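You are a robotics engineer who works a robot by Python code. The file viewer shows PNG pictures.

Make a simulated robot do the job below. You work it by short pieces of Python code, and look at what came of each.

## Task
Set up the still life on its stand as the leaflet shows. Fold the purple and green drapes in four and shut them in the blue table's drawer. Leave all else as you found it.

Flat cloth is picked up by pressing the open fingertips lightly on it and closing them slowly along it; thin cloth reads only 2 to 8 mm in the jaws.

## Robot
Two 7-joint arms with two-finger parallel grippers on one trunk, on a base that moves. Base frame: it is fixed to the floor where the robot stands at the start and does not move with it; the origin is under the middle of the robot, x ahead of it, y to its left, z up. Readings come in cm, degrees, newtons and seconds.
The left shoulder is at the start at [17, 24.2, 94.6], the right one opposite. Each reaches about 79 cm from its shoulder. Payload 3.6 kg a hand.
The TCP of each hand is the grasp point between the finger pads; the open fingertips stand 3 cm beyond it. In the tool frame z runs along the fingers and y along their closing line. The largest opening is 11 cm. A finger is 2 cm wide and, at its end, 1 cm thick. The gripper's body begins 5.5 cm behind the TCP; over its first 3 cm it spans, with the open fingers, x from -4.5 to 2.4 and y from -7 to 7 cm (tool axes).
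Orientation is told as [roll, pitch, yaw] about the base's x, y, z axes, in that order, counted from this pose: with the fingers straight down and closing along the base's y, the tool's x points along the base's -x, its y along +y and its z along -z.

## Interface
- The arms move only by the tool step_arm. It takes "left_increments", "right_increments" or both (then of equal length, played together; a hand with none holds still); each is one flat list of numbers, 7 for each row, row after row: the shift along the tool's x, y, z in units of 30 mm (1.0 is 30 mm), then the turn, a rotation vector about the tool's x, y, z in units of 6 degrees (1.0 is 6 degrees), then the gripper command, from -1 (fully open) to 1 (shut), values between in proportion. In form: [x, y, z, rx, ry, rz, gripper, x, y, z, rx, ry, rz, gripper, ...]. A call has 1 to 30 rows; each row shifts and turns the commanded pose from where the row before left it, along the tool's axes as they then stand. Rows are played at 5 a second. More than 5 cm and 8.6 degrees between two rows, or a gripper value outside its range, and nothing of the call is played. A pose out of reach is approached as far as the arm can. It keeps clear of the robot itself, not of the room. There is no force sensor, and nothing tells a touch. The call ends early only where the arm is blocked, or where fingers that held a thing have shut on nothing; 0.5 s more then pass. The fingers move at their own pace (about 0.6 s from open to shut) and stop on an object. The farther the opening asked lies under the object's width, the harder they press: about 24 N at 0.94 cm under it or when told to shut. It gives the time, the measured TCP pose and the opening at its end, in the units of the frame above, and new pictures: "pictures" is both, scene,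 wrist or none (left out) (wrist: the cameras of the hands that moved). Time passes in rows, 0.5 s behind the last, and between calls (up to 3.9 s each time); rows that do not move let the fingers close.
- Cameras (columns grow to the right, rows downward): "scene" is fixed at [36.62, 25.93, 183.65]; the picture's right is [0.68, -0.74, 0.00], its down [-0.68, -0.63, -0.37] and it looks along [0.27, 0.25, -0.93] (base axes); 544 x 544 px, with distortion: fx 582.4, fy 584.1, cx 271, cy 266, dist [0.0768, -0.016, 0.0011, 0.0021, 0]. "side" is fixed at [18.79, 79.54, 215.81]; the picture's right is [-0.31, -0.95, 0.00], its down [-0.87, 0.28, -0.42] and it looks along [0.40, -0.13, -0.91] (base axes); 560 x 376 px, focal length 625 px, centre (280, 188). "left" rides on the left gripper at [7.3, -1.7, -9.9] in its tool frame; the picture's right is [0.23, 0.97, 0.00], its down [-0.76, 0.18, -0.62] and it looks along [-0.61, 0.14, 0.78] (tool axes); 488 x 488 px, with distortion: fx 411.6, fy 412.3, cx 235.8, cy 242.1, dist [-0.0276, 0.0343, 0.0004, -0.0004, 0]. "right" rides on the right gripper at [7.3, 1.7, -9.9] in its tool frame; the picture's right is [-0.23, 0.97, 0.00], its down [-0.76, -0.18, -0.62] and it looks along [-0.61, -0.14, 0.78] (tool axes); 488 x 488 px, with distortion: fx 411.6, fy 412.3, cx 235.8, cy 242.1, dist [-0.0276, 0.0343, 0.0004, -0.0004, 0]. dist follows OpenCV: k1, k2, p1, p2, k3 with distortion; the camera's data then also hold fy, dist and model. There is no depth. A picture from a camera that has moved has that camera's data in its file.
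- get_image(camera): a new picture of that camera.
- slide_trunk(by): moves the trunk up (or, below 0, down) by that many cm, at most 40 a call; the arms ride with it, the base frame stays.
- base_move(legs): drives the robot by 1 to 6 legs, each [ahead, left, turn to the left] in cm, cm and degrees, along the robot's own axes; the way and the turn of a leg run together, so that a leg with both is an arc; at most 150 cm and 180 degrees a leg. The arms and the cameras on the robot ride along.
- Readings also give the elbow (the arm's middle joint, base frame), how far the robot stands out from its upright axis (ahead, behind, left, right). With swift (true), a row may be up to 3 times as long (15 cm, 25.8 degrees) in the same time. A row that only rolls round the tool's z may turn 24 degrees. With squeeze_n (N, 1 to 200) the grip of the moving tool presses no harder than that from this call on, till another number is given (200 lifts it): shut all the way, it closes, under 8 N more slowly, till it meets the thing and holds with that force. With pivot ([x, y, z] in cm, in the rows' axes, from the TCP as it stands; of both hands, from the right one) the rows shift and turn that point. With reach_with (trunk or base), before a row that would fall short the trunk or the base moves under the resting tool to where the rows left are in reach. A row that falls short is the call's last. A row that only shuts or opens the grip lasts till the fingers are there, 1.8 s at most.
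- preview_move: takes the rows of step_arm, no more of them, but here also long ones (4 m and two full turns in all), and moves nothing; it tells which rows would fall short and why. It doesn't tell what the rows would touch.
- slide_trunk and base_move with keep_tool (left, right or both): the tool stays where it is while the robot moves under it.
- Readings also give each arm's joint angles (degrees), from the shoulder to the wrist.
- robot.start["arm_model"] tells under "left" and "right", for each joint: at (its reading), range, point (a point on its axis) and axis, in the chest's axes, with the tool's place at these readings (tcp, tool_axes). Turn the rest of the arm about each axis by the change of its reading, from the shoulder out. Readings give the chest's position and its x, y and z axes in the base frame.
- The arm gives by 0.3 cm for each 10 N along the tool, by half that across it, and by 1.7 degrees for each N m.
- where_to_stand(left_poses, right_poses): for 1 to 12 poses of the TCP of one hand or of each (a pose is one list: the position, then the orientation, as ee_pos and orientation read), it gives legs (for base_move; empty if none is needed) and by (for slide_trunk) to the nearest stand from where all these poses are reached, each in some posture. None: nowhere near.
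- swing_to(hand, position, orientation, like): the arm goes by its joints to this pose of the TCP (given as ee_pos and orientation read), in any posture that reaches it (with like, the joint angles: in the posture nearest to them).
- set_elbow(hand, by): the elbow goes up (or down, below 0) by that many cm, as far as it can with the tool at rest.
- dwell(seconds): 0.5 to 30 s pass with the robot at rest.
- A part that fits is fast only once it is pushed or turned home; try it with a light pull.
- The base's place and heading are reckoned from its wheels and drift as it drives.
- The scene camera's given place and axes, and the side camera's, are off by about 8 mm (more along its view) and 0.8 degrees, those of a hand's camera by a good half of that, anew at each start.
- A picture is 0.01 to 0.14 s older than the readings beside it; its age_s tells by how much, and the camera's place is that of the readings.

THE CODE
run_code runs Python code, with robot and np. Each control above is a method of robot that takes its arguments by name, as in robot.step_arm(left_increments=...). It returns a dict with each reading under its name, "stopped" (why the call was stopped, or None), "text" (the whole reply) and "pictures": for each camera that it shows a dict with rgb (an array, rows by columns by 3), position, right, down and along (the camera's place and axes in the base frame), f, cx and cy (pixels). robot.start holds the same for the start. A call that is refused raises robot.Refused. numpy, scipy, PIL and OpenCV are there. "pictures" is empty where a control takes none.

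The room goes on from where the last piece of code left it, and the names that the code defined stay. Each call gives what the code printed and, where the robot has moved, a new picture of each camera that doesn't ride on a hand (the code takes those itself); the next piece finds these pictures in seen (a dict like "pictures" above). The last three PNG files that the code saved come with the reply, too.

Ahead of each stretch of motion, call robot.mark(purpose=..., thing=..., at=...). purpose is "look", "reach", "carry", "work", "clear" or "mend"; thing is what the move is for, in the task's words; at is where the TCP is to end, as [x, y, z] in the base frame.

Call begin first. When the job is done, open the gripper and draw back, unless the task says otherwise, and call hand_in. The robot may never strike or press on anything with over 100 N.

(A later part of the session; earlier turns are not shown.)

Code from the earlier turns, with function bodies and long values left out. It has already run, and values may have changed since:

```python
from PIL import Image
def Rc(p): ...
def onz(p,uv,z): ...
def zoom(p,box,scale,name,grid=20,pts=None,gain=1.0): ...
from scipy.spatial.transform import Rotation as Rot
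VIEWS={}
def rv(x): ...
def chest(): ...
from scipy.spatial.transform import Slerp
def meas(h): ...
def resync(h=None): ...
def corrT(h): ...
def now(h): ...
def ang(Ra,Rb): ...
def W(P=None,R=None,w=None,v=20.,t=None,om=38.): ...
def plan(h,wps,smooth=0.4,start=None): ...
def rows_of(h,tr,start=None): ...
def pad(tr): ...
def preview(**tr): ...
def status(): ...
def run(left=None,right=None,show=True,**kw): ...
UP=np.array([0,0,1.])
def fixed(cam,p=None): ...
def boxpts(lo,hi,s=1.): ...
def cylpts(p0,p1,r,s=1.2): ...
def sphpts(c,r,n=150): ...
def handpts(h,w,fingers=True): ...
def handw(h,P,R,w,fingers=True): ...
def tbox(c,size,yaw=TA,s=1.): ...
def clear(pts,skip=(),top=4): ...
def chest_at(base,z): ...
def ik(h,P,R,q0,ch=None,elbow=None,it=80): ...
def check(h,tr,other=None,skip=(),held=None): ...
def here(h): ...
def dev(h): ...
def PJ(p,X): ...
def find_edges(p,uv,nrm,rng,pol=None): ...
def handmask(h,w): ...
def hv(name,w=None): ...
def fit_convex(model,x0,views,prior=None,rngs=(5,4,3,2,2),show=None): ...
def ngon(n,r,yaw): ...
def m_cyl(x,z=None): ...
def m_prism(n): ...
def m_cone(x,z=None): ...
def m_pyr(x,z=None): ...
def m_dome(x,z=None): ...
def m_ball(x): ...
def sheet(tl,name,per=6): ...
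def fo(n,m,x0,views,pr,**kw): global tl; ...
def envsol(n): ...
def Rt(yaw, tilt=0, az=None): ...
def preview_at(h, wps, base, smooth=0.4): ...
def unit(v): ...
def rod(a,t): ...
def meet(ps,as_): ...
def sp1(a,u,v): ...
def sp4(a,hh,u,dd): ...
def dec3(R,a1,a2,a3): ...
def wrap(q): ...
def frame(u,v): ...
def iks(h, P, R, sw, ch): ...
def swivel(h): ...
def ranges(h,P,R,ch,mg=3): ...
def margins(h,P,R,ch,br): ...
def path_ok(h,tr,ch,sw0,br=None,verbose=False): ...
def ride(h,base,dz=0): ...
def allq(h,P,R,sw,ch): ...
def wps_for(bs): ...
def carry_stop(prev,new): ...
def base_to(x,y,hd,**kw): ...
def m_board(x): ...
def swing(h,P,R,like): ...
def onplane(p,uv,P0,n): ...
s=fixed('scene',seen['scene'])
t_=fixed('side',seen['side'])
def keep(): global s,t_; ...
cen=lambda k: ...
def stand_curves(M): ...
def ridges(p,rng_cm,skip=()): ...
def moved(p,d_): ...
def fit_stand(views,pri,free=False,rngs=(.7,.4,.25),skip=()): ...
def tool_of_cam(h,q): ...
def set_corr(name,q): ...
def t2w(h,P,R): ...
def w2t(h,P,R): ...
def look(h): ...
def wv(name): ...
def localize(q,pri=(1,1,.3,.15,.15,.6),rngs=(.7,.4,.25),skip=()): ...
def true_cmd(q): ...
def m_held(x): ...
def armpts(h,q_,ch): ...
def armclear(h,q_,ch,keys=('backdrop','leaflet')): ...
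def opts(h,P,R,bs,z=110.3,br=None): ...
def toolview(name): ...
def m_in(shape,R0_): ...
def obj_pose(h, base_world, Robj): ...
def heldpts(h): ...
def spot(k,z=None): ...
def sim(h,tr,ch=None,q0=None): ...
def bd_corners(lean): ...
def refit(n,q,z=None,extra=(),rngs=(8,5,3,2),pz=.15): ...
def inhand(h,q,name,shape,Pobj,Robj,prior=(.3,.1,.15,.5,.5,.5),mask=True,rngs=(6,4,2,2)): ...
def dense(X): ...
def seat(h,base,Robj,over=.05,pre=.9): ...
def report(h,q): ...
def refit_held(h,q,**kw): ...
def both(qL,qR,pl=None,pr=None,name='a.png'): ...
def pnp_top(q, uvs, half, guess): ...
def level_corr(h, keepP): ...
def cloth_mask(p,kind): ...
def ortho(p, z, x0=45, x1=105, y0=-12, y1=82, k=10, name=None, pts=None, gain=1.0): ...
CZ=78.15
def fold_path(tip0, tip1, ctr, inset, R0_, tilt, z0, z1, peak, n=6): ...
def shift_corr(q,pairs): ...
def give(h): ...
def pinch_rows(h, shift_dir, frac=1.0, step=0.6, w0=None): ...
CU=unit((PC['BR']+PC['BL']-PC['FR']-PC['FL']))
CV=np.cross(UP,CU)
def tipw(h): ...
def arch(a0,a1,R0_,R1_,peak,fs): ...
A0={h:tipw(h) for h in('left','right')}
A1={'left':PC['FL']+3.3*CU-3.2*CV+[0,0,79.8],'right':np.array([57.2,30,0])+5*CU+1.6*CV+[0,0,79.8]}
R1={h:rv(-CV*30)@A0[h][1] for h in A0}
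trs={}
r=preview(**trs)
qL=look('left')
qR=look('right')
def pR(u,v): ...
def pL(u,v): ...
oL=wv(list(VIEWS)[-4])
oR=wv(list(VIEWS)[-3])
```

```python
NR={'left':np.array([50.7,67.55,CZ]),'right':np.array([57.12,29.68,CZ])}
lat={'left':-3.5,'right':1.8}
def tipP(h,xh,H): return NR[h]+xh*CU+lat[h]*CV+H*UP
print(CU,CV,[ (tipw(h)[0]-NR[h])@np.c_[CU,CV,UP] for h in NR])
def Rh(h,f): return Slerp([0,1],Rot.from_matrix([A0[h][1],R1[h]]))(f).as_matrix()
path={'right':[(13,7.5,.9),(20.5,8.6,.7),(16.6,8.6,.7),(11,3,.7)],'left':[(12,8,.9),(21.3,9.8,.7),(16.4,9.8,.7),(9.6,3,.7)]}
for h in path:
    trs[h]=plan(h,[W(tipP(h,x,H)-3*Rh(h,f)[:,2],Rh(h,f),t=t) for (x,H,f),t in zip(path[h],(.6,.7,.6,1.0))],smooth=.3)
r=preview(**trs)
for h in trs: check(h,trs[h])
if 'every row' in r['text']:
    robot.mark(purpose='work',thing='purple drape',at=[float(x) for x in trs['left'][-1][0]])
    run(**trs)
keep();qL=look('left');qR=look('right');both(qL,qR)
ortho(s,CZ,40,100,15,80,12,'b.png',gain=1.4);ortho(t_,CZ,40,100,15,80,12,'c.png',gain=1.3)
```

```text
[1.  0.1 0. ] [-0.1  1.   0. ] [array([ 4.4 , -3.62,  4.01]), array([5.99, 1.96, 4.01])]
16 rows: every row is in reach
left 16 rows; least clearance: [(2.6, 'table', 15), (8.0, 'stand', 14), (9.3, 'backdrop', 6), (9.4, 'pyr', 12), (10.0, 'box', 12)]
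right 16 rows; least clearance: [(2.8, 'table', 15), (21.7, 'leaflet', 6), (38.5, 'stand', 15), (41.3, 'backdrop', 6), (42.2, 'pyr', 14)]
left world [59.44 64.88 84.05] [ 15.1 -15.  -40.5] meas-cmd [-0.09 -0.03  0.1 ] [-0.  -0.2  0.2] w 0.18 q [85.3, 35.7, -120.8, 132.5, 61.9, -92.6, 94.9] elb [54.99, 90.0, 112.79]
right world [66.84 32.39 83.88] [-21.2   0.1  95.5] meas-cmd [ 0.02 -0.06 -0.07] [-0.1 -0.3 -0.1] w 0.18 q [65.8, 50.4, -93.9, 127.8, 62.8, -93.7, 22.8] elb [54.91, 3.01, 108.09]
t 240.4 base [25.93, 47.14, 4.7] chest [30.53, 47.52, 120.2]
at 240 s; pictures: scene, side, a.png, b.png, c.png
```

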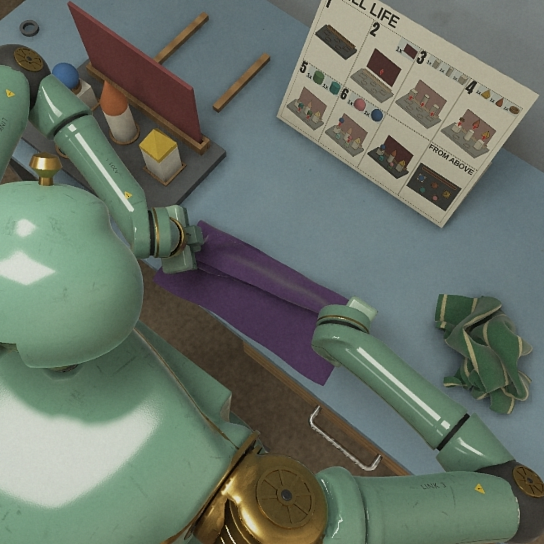

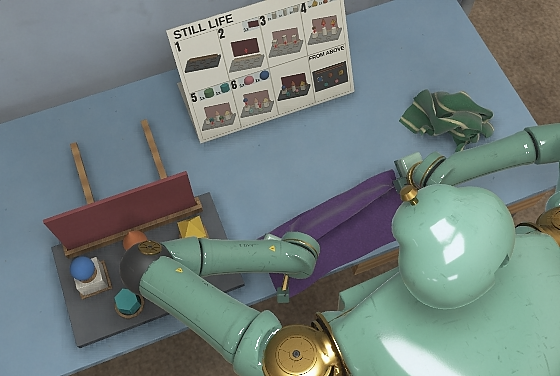

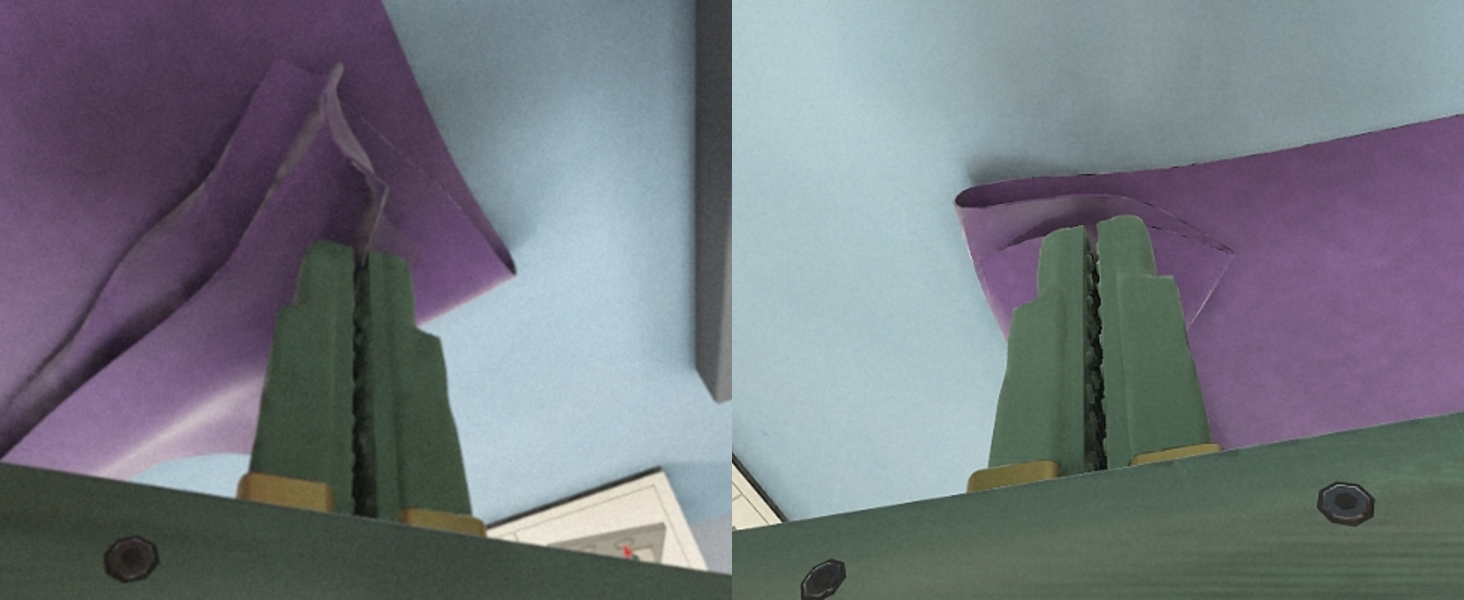

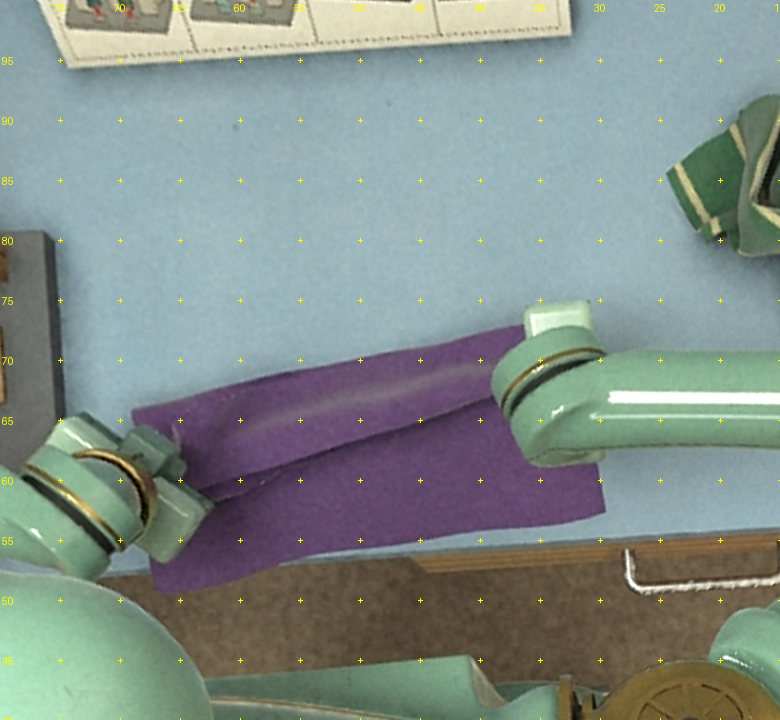

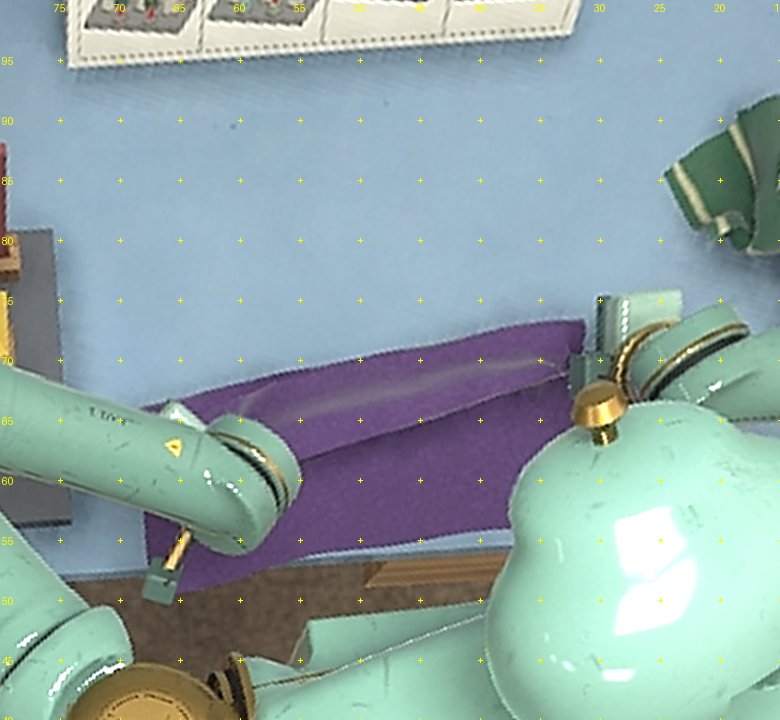

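```python
zoom(qL,(0,0,400,330),3,'a.png',grid=0,gain=1.7)
zoom(qR,(130,90,370,260),5,'b.png',grid=0,gain=1.7)
Image.fromarray(np.hstack([zoom(s,(140,200,380,400),3.5,None,grid=0,gain=1.8),zoom(t_,(240,140,440,340),3.5,None,grid=0,gain=1.6)])).save('c.png')
for nm,uv,z in (('fold',(958,203),CZ+.4),('pt',(1232,253),CZ+.4),('pt',(1232,253),CZ+1.5),('pt',(1232,253),CZ+2.5),('side',(1460,115),CZ)):
    print('R',nm,onz(qR,pR(*uv),z).round(2))
for nm,uv,z in (('fold',(515,272),CZ+.4),('b1',(275,62),CZ+.4),('b2',(338,65),CZ+1.2)):
    print('L',nm,onz(qL,pL(*uv),z).round(2))
```

```text
R fold [73.17 32.57 78.55]
R pt [65.25 33.66 78.55]
R pt [65.06 32.98 79.65]
R pt [64.88 32.35 80.65]
R side [60.79 30.34 78.15]
L fold [66.22 68.94 78.55]
L b1 [56.43 65.7  78.55]
L b2 [56.62 66.88 79.35]
at 240 s; pictures: a.png, b.png, c.png
```

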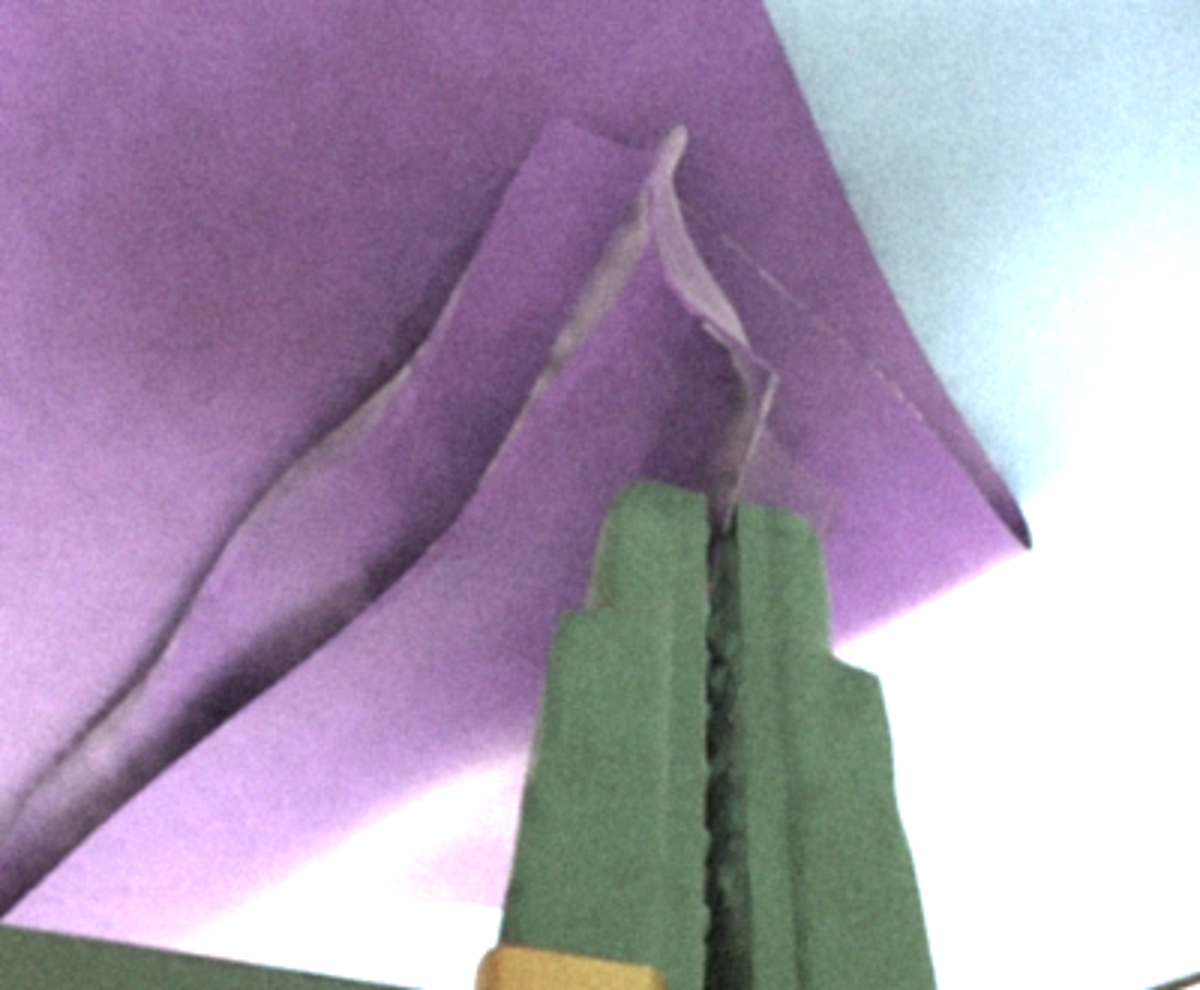

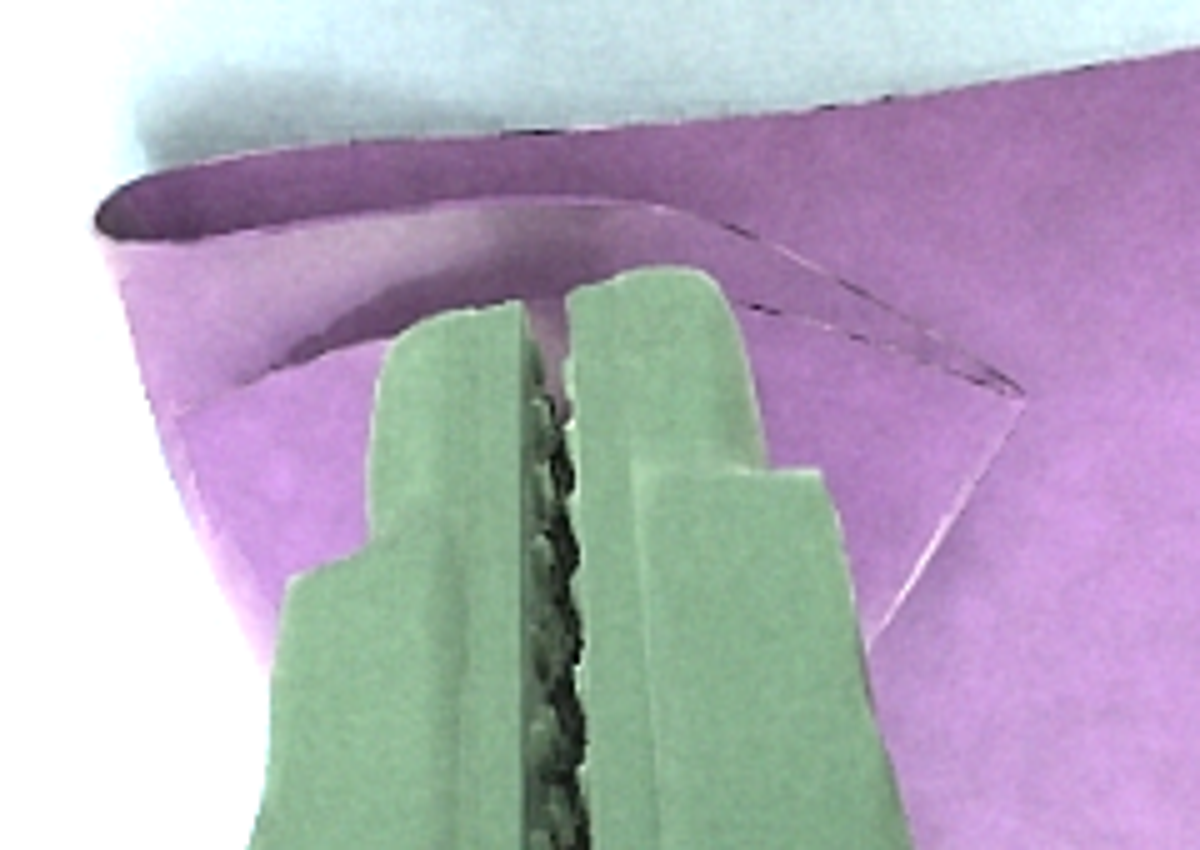

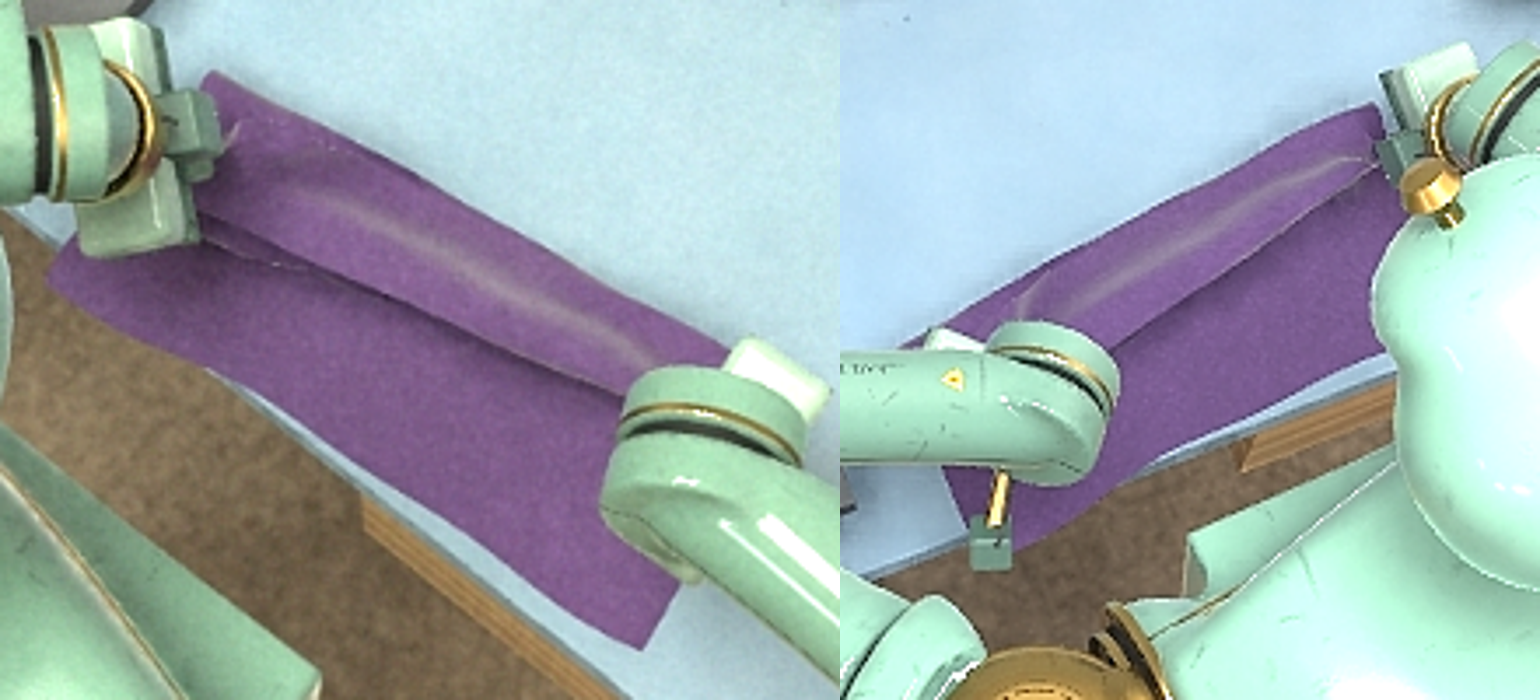

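```python
path={'right':[(15,7.5,.6),(22,10,.5)],'left':[(15,8.5,.6),(24.0,11.3,.5)]}
for h in path:
    trs[h]=plan(h,[W(tipP(h,x,H)-3*Rh(h,f)[:,2],Rh(h,f),t=t) for (x,H,f),t in zip(path[h],(.6,.8))],smooth=.3)
r=preview(**trs)
for h in trs: check(h,trs[h])
if 'every row' in r['text']:
    robot.mark(purpose='mend',thing='purple drape',at=[float(x) for x in trs['left'][-1][0]])
    run(**trs)
keep();qL=look('left');qR=look('right');both(qL,qR)
ortho(s,CZ,40,100,15,80,12,'b.png',gain=1.4);ortho(t_,CZ,40,100,15,80,12,'c.png',gain=1.3)
```

```text
9 rows: every row is in reach
left 9 rows; least clearance: [(3.2, 'table', 0), (6.5, 'backdrop', 8), (8.1, 'stand', 0), (9.4, 'pyr', 1), (9.9, 'box', 1)]
right 9 rows; least clearance: [(3.3, 'table', 0), (20.1, 'leaflet', 8), (38.6, 'stand', 0), (41.3, 'backdrop', 5), (42.2, 'pyr', 0)]
left world [74.15 66.31 92.46] [ 10.7 -10.9 -39.8] meas-cmd [-0.01 -0.04  0.12] [-0.1 -0.2 -0.1] w 0.18 q [98.6, 34.6, -108.4, 108.1, 92.8, -81.8, 58.1] elb [56.39, 89.41, 119.52]
right world [78.21 33.5  90.93] [-15.1   0.2  95.7] meas-cmd [ 0.15 -0.06 -0.12] [-0.2 -0.1  0.1] w 0.18 q [79.4, 43.0, -85.7, 106.6, 89.9, -95.5, 4.0] elb [59.5, 6.41, 112.41]
t 242.9 base [25.93, 47.14, 4.7] chest [30.54, 47.51, 120.2]
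at 243 s; pictures: scene, side, a.png, b.png, c.png
```

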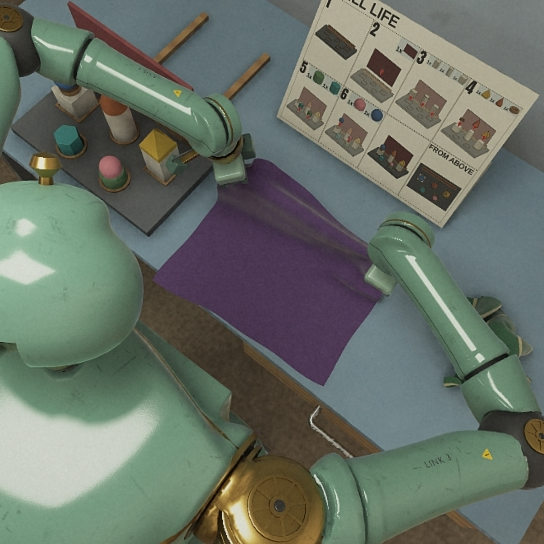

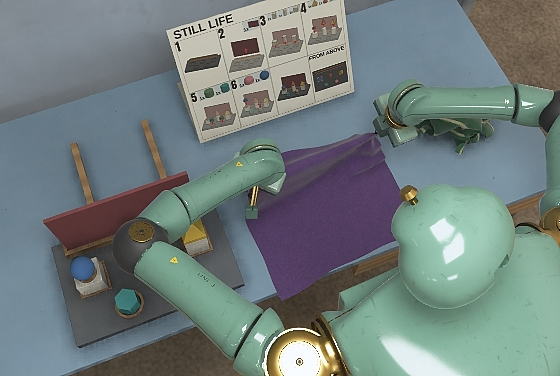

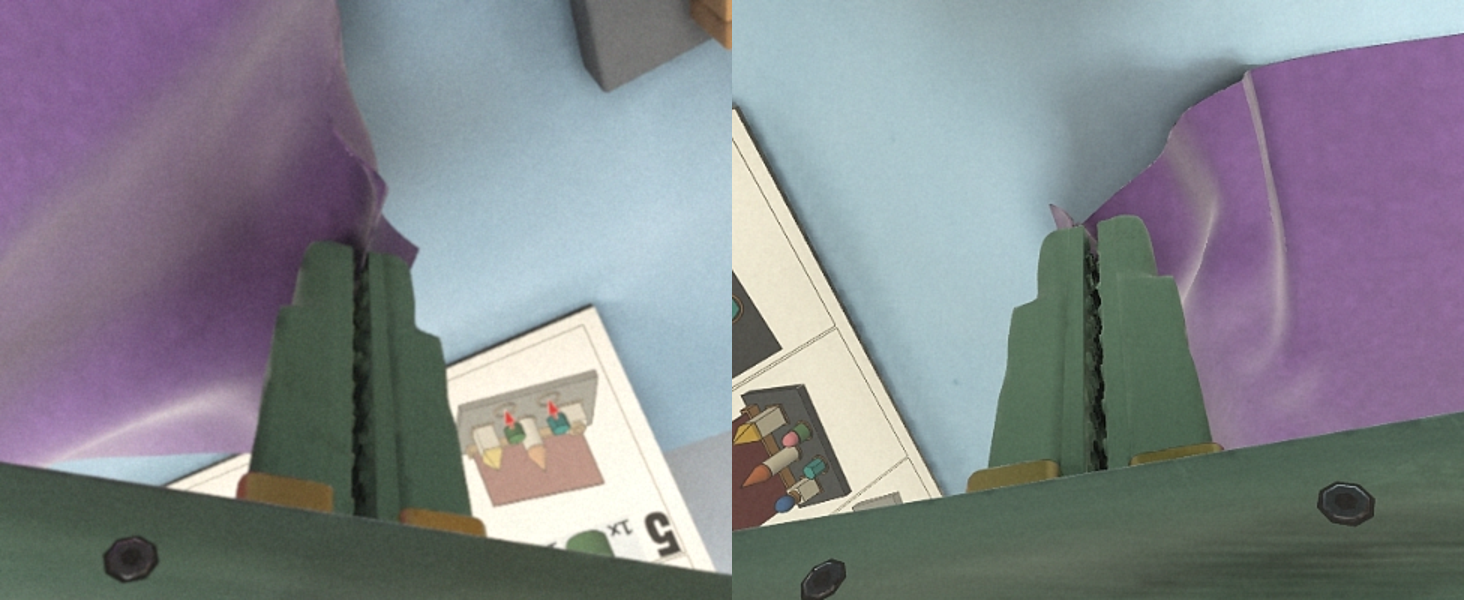

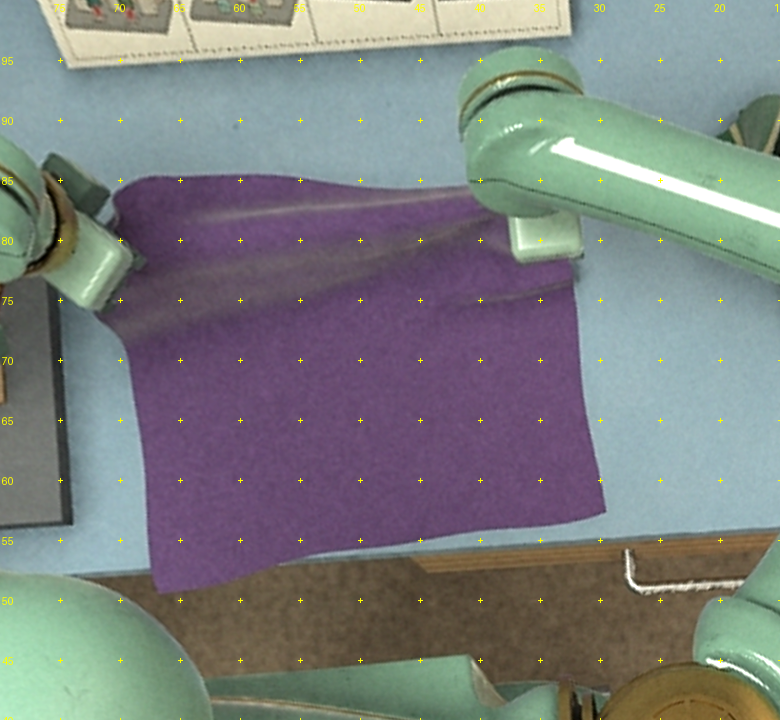

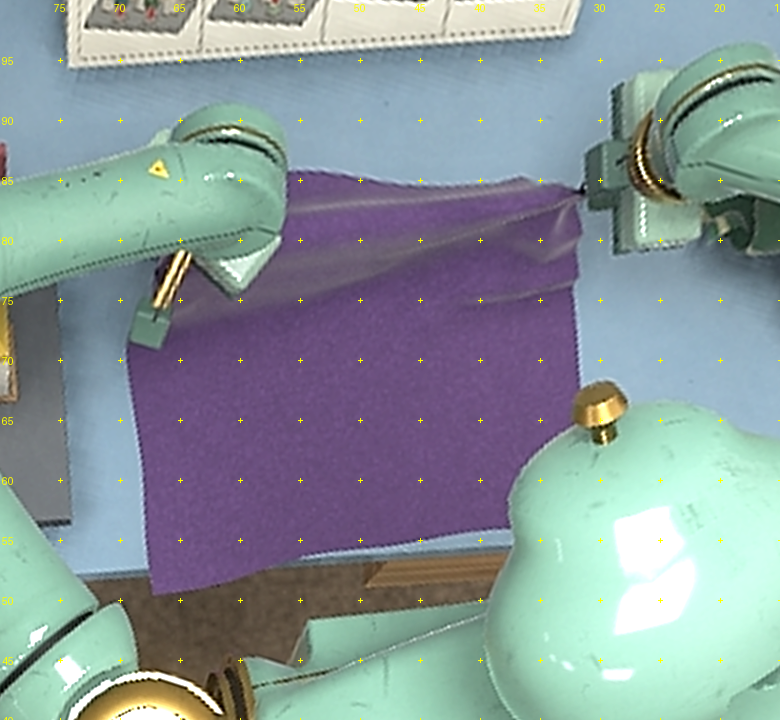

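```python
zoom(qR,(180,10,420,280),4,'a.png',grid=0,gain=1.5)
for nm,uv,z in (('ridge',(1247,72),CZ+.5),('ridge2',(1283,300),CZ+.4),('side',(1460,33),CZ),('side',(1262,66),CZ)):
    p=onz(qR,pR(*uv),z);print('R',nm,p.round(2),((p-NR['right'])@np.c_[CU,CV]).round(2))
# side edge taken to lie in the upright plane through the lower layer's edge
def on_plane(q,uv,p0,n):
    a=onz(q,uv,CZ);c=q['position'];d=a-c;return c+d*((p0-c)@n)/(d@n)
for lt in (0,.6,1.2):
    pts=[on_plane(q_:=qR,pR(*uv),NR['right']+lt*CV,CV) for uv in ((1262,66),(1247,72),(1215,88),(1187,110),(1170,135),(1160,160),(1120,192),(1088,220),(1050,204))]
    pts=np.array(pts);print(lt,((pts-NR['right'])@np.c_[CU,UP]).round(1).tolist())
Image.fromarray(np.hstack([zoom(s,(200,140,420,330),3.5,None,grid=0,gain=1.8),zoom(t_,(230,100,430,290),3.5,None,grid=0,gain=1.6)])).save('c.png')
```

```text
R ridge [76.12 32.34 78.65] [19.17  0.78]
R ridge2 [74.46 41.15 78.55] [18.39  9.71]
R side [70.14 31.82 78.15] [13.17  0.85]
R side [75.68 32.33 78.15] [18.73  0.81]
0 [[18.6, 2.9], [19.0, 3.3], [19.7, 4.2], [20.3, 5.7], [20.5, 7.3], [20.5, 8.7], [21.1, 10.2], [21.5, 11.3], [22.6, 10.4]]
0.6 [[18.7, 0.8], [19.1, 1.1], [20.0, 2.2], [20.6, 3.8], [20.9, 5.6], [20.9, 7.2], [21.5, 8.8], [22.0, 10.1], [23.2, 9.1]]
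1.2 [[18.8, -1.4], [19.3, -1.0], [20.2, 0.2], [21.0, 2.0], [21.2, 3.9], [21.2, 5.7], [22.0, 7.5], [22.5, 8.9], [23.8, 7.8]]
at 243 s; pictures: a.png, c.png
```

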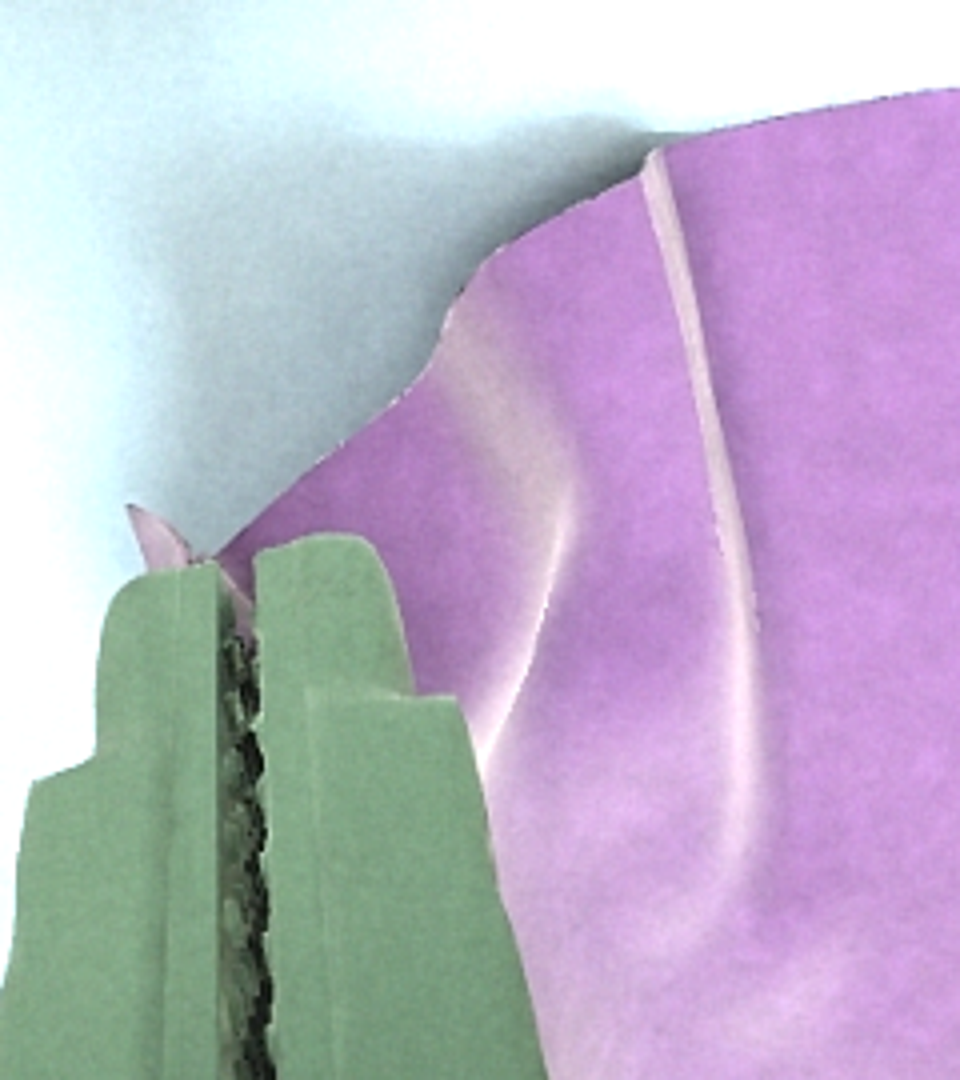

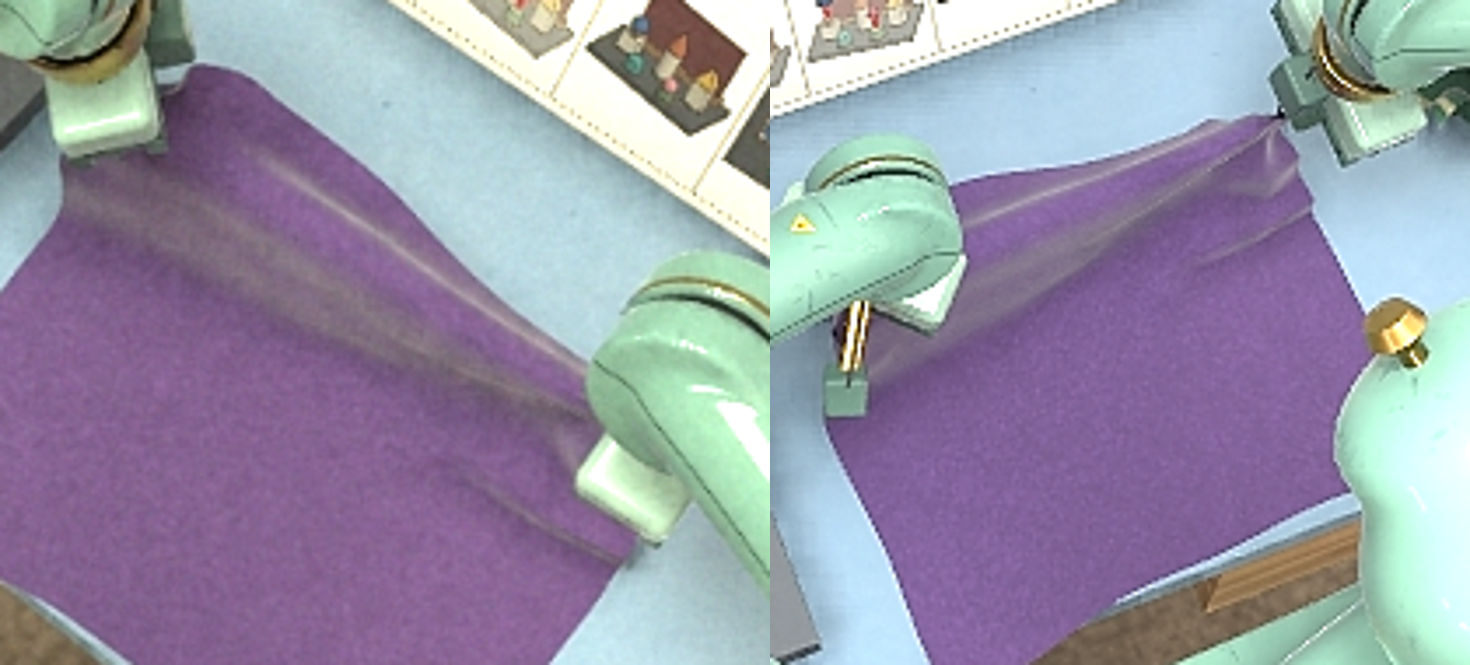

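```python
path={'right':[(19.5,11.2,.6),(16.2,11.2,.7),(15.3,7.0,.7)],'left':[(20,12.6,.6),(16.2,12.6,.7),(14.8,8.4,.7)]}
for h in path:
    trs[h]=plan(h,[W(tipP(h,x,H)-3*Rh(h,f)[:,2],Rh(h,f),t=t) for (x,H,f),t in zip(path[h],(.4,.5,.8))],smooth=.3)
r=preview(**trs)
for h in trs: check(h,trs[h])
if 'every row' in r['text']:
    robot.mark(purpose='work',thing='purple drape',at=[float(x) for x in trs['left'][-1][0]])
    run(**trs)
keep();qL=look('left');qR=look('right');both(qL,qR)
ortho(s,CZ,40,100,15,80,12,'b.png',gain=1.4);ortho(t_,CZ,40,100,15,80,12,'c.png',gain=1.3)
```

```text
10 rows: every row is in reach
left 10 rows; least clearance: [(6.8, 'backdrop', 0), (8.0, 'table', 9), (9.9, 'pyr', 9), (10.3, 'stand', 9), (10.9, 'box', 9)]
right 10 rows; least clearance: [(6.8, 'table', 9), (20.6, 'leaflet', 0), (39.3, 'stand', 9), (41.3, 'backdrop', 0)]
left world [64.68 65.4  89.54] [ 14.8 -14.5 -40.7] meas-cmd [-0.03 -0.02  0.19] [ 0.1  0.4 -0.1] w 0.18 q [95.6, 37.2, -116.1, 129.3, 74.8, -87.6, 83.7] elb [55.4, 90.6, 117.8]
right world [71.12 32.81 87.91] [-21.2   0.   95.7] meas-cmd [ 0.02 -0.06 -0.04] [-0.  -0.2  0.1] w 0.18 q [72.2, 49.3, -89.8, 123.8, 73.1, -94.6, 17.3] elb [56.5, 3.5, 110.39]
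t 245.6 base [25.93, 47.14, 4.7] chest [30.53, 47.51, 120.3]
at 246 s; pictures: scene, side, a.png, b.png, c.png
```

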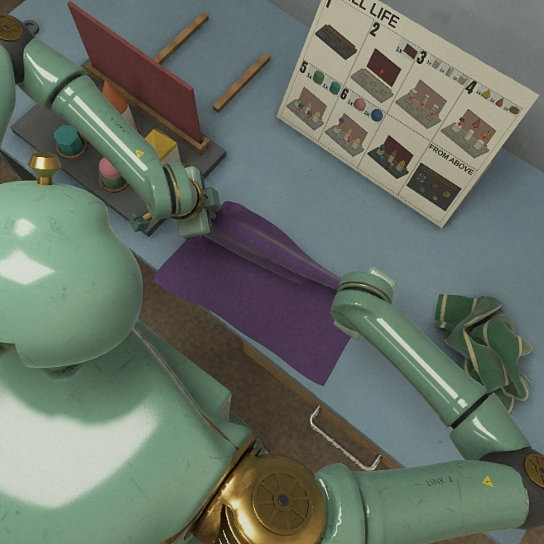

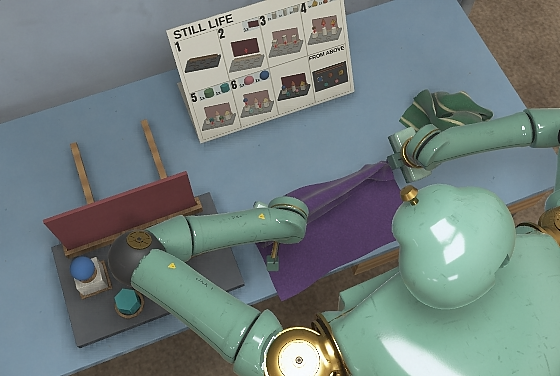

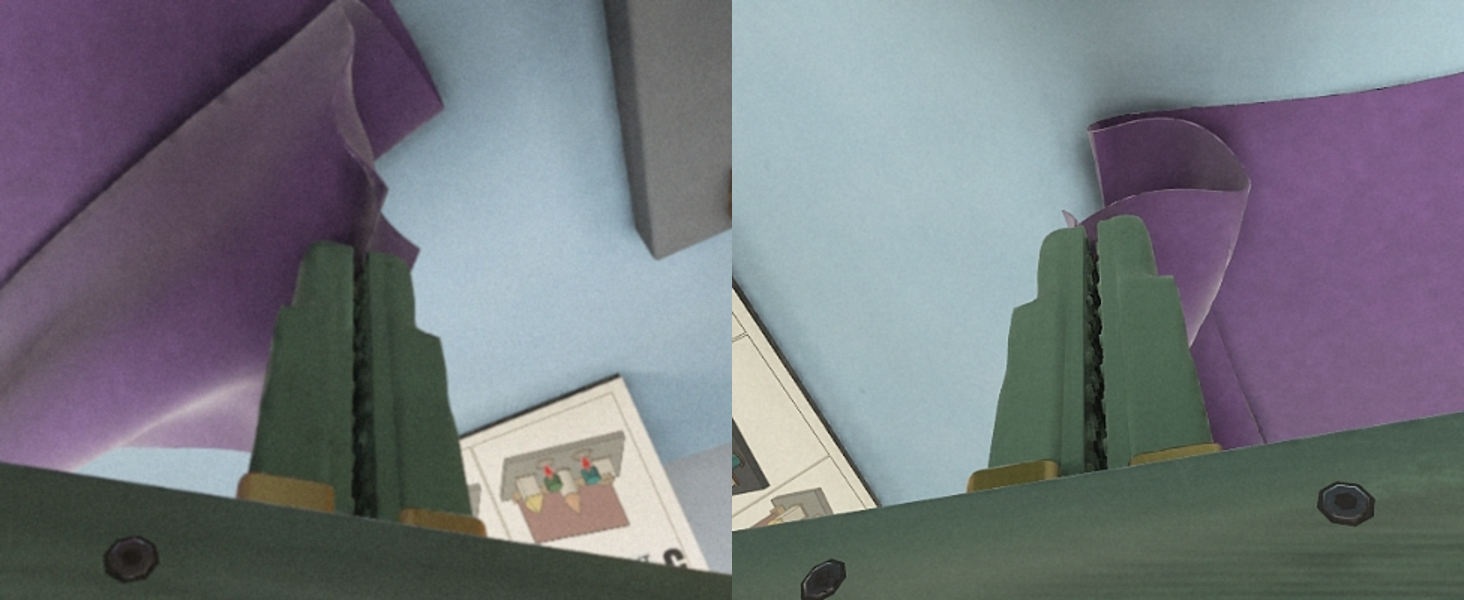

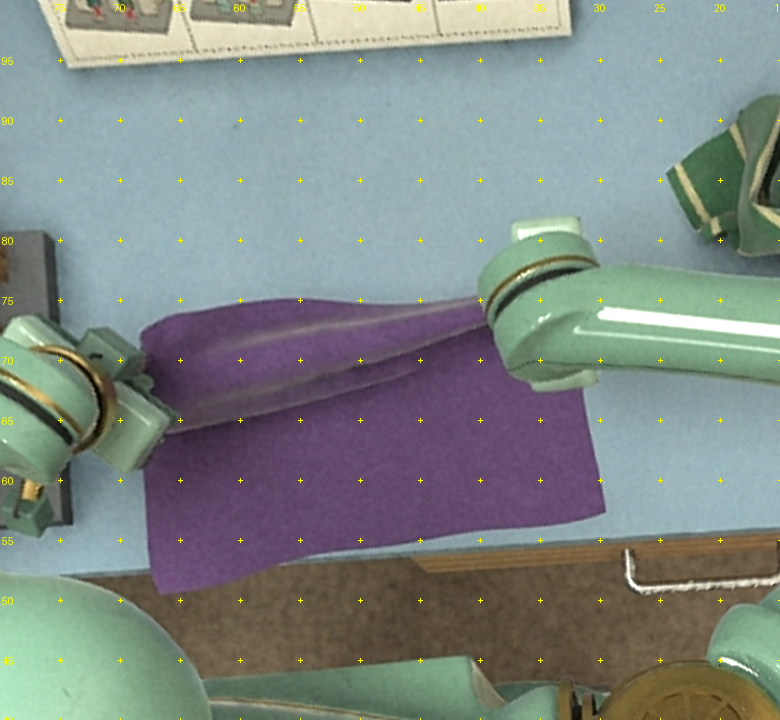

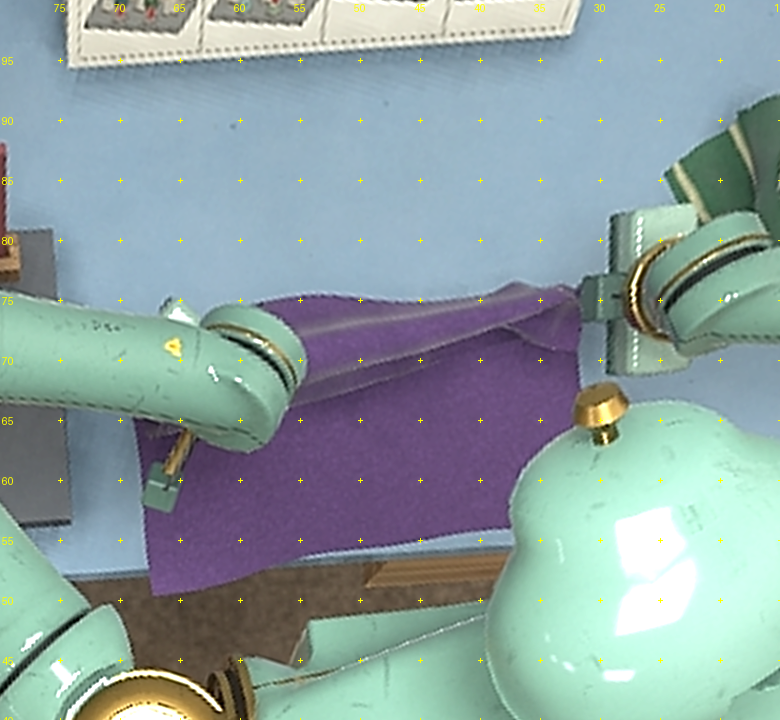

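```python
for nm,uv,z in (('fold',(1089,128),CZ+.4),('fold2',(1101,205),CZ+.4),('bulge',(1250,185),CZ+2.5),('midlayer edge',(1265,440),CZ+.5),('side',(1460,73),CZ)):
    p=onz(qR,pR(*uv),z);print('R',nm,p.round(2),((p-NR['right'])@np.c_[CU,CV]).round(2))
for nm,uv,z in (('fold',(443,106),CZ+.4),('fold2',(378,157),CZ+.4),('bulge',(345,0),CZ+1),('bulge2',(0,285),CZ+.8)):
    p=onz(qL,pL(*uv),z);print('L',nm,p.round(2),((p-NR['left'])@np.c_[CU,CV]).round(2))
Image.fromarray(np.hstack([zoom(qL,(150,0,400,250),3,None,grid=0,gain=1.6),zoom(qR,(150,50,400,300),3,None,grid=0,gain=1.6)])).save('a.png')
Image.fromarray(np.hstack([zoom(s,(140,180,380,400),3.3,None,grid=0,gain=1.8),zoom(t_,(240,120,440,340),3.3,None,grid=0,gain=1.6)])).save('c.png')
```

```text
R fold [74.74 32.37 78.55] [17.8   0.94]
R fold2 [74.69 35.01 78.55] [18.    3.57]
R bulge [69.44 33.1  80.65] [12.59  2.19]
R midlayer edge [68.76 45.3  78.65] [13.12 14.4 ]
R side [64.77 31.18 78.15] [7.76 0.74]
L fold [68.72 69.25 78.55] [18.1  -0.08]
L fold2 [69.46 66.6  78.55] [18.58 -2.79]
L bulge [63.77 67.75 79.15] [13.03 -1.09]
L bulge2 [66.89 52.19 78.95] [ 14.6  -16.88]
at 246 s; pictures: a.png, c.png
```

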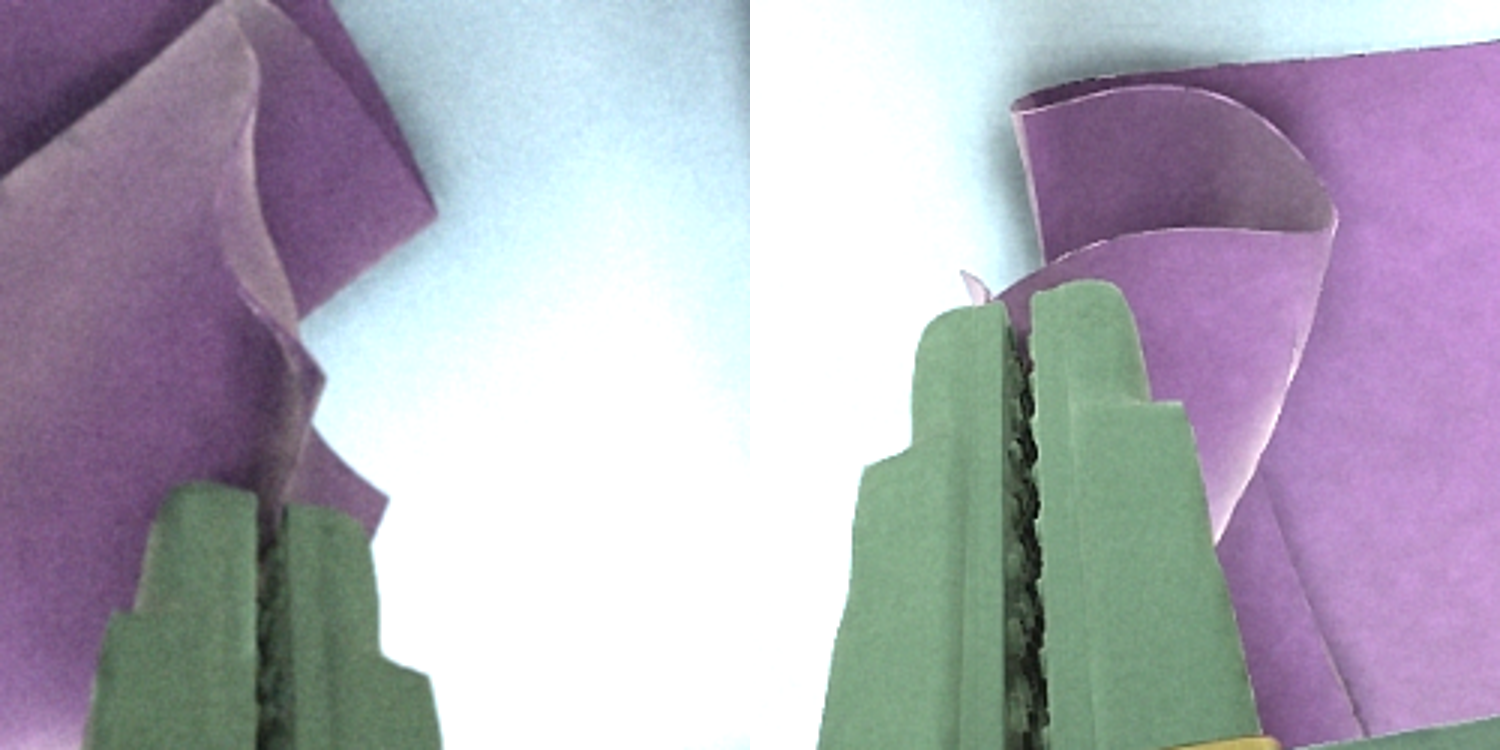

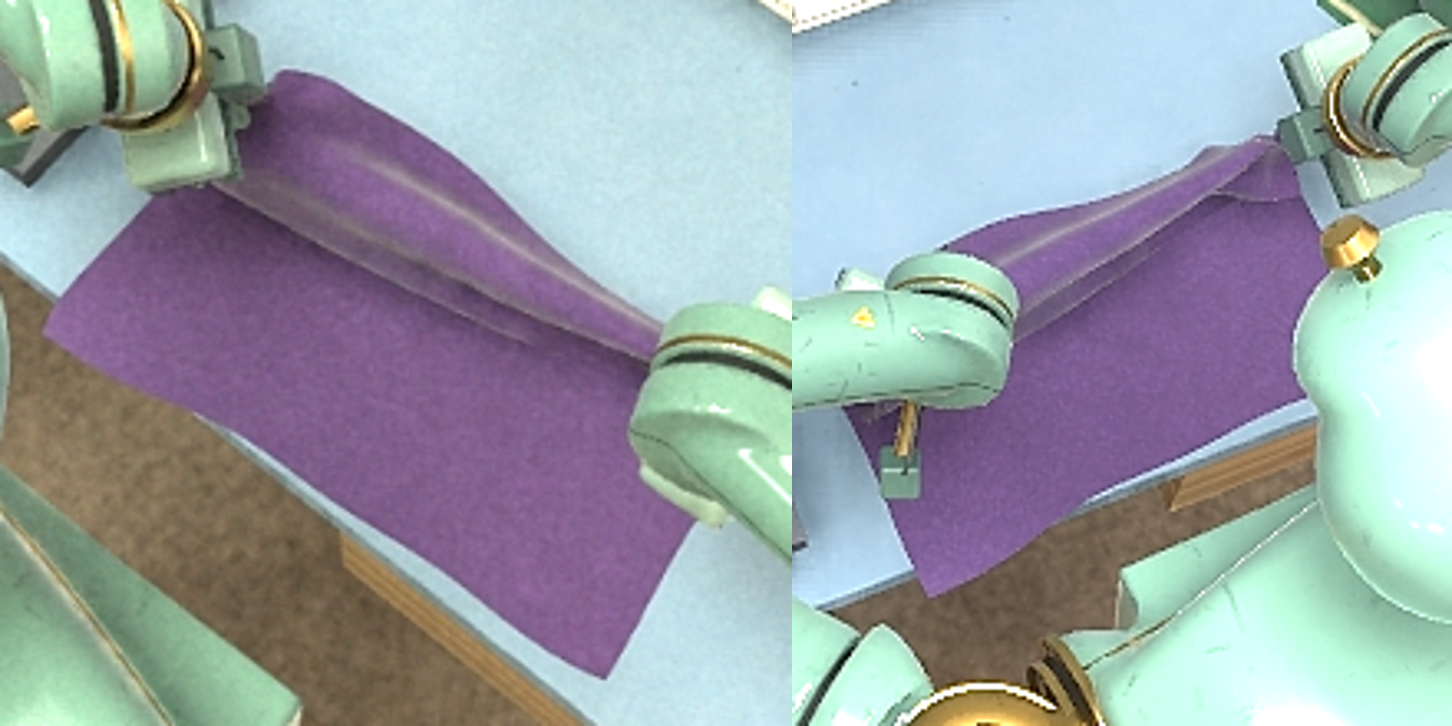

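```python
TU=np.array([np.cos(np.radians(4.1)),np.sin(np.radians(4.1)),0]);TV=np.cross(UP,TU)
E0=np.array([53.72,52.3,CZ])
def tp(s_,t,H): return E0+s_*TU+t*TV+H*UP
def tco(p): return (np.array(p)-E0)@np.c_[TU,TV,UP]
def Rtl(h,tilt): return rv(-TV*tilt)@rv(UP*-1.6)@A0[h][1]
print(Rtl('right',30)[:,2],[tco(tipw(h)[0]).round(1) for h in NR])
LT={'left':15.4,'right':-17.6}; LL={'left':32.3,'right':30.7}
def wp(h,s_,H,tilt,**k): R=Rtl(h,tilt); return W(tp(s_,LT[h],H)-3*R[:,2],R,**k)
for h in NR:
    trs[h]=plan(h,[wp(h,17,LL[h]-12,32,t=.8),wp(h,22,LL[h]+1,45,t=.9),wp(h,26,LL[h]+2.5,50,t=.6)],smooth=.5)
r=preview(**trs)
for h in trs: check(h,trs[h]); o=sim(h,trs[h])
```

```text
[ 0.5   0.04 -0.87] [array([13. , 12.3,  8.4]), array([ 17. , -20.6,   7. ])]
14 rows: every row is in reach
left 14 rows; least clearance: [(8.7, 'table', 0), (10.1, 'pyr', 0), (10.7, 'stand', 0), (11.3, 'backdrop', 5), (11.3, 'box', 0), (21.0, 'rail', 5)]
left min-norm sim: end [ 121.   46. -102.  127.   83.  -91.   68.] elbow [ 50.6   94.09 128.84] arm clearance [20. 21. 22. 23. 24. 25. 27. 28. 30. 30. 30. 30. 30. 30.] err 0.01
right 14 rows; least clearance: [(7.4, 'table', 0), (25.4, 'leaflet', 0), (39.3, 'stand', 0), (40.2, 'backdrop', 3), (43.5, 'pyr', 7)]
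right min-norm sim: end [  97.   44.  -77.  128.   85. -114.   28.] elbow [ 60.48   6.2  120.5 ] arm clearance [38. 39. 41. 43. 45. 46. 47. 47. 48. 48. 48. 47. 46. 46.] err 0.01
at 246 s; pictures: scene, side
```

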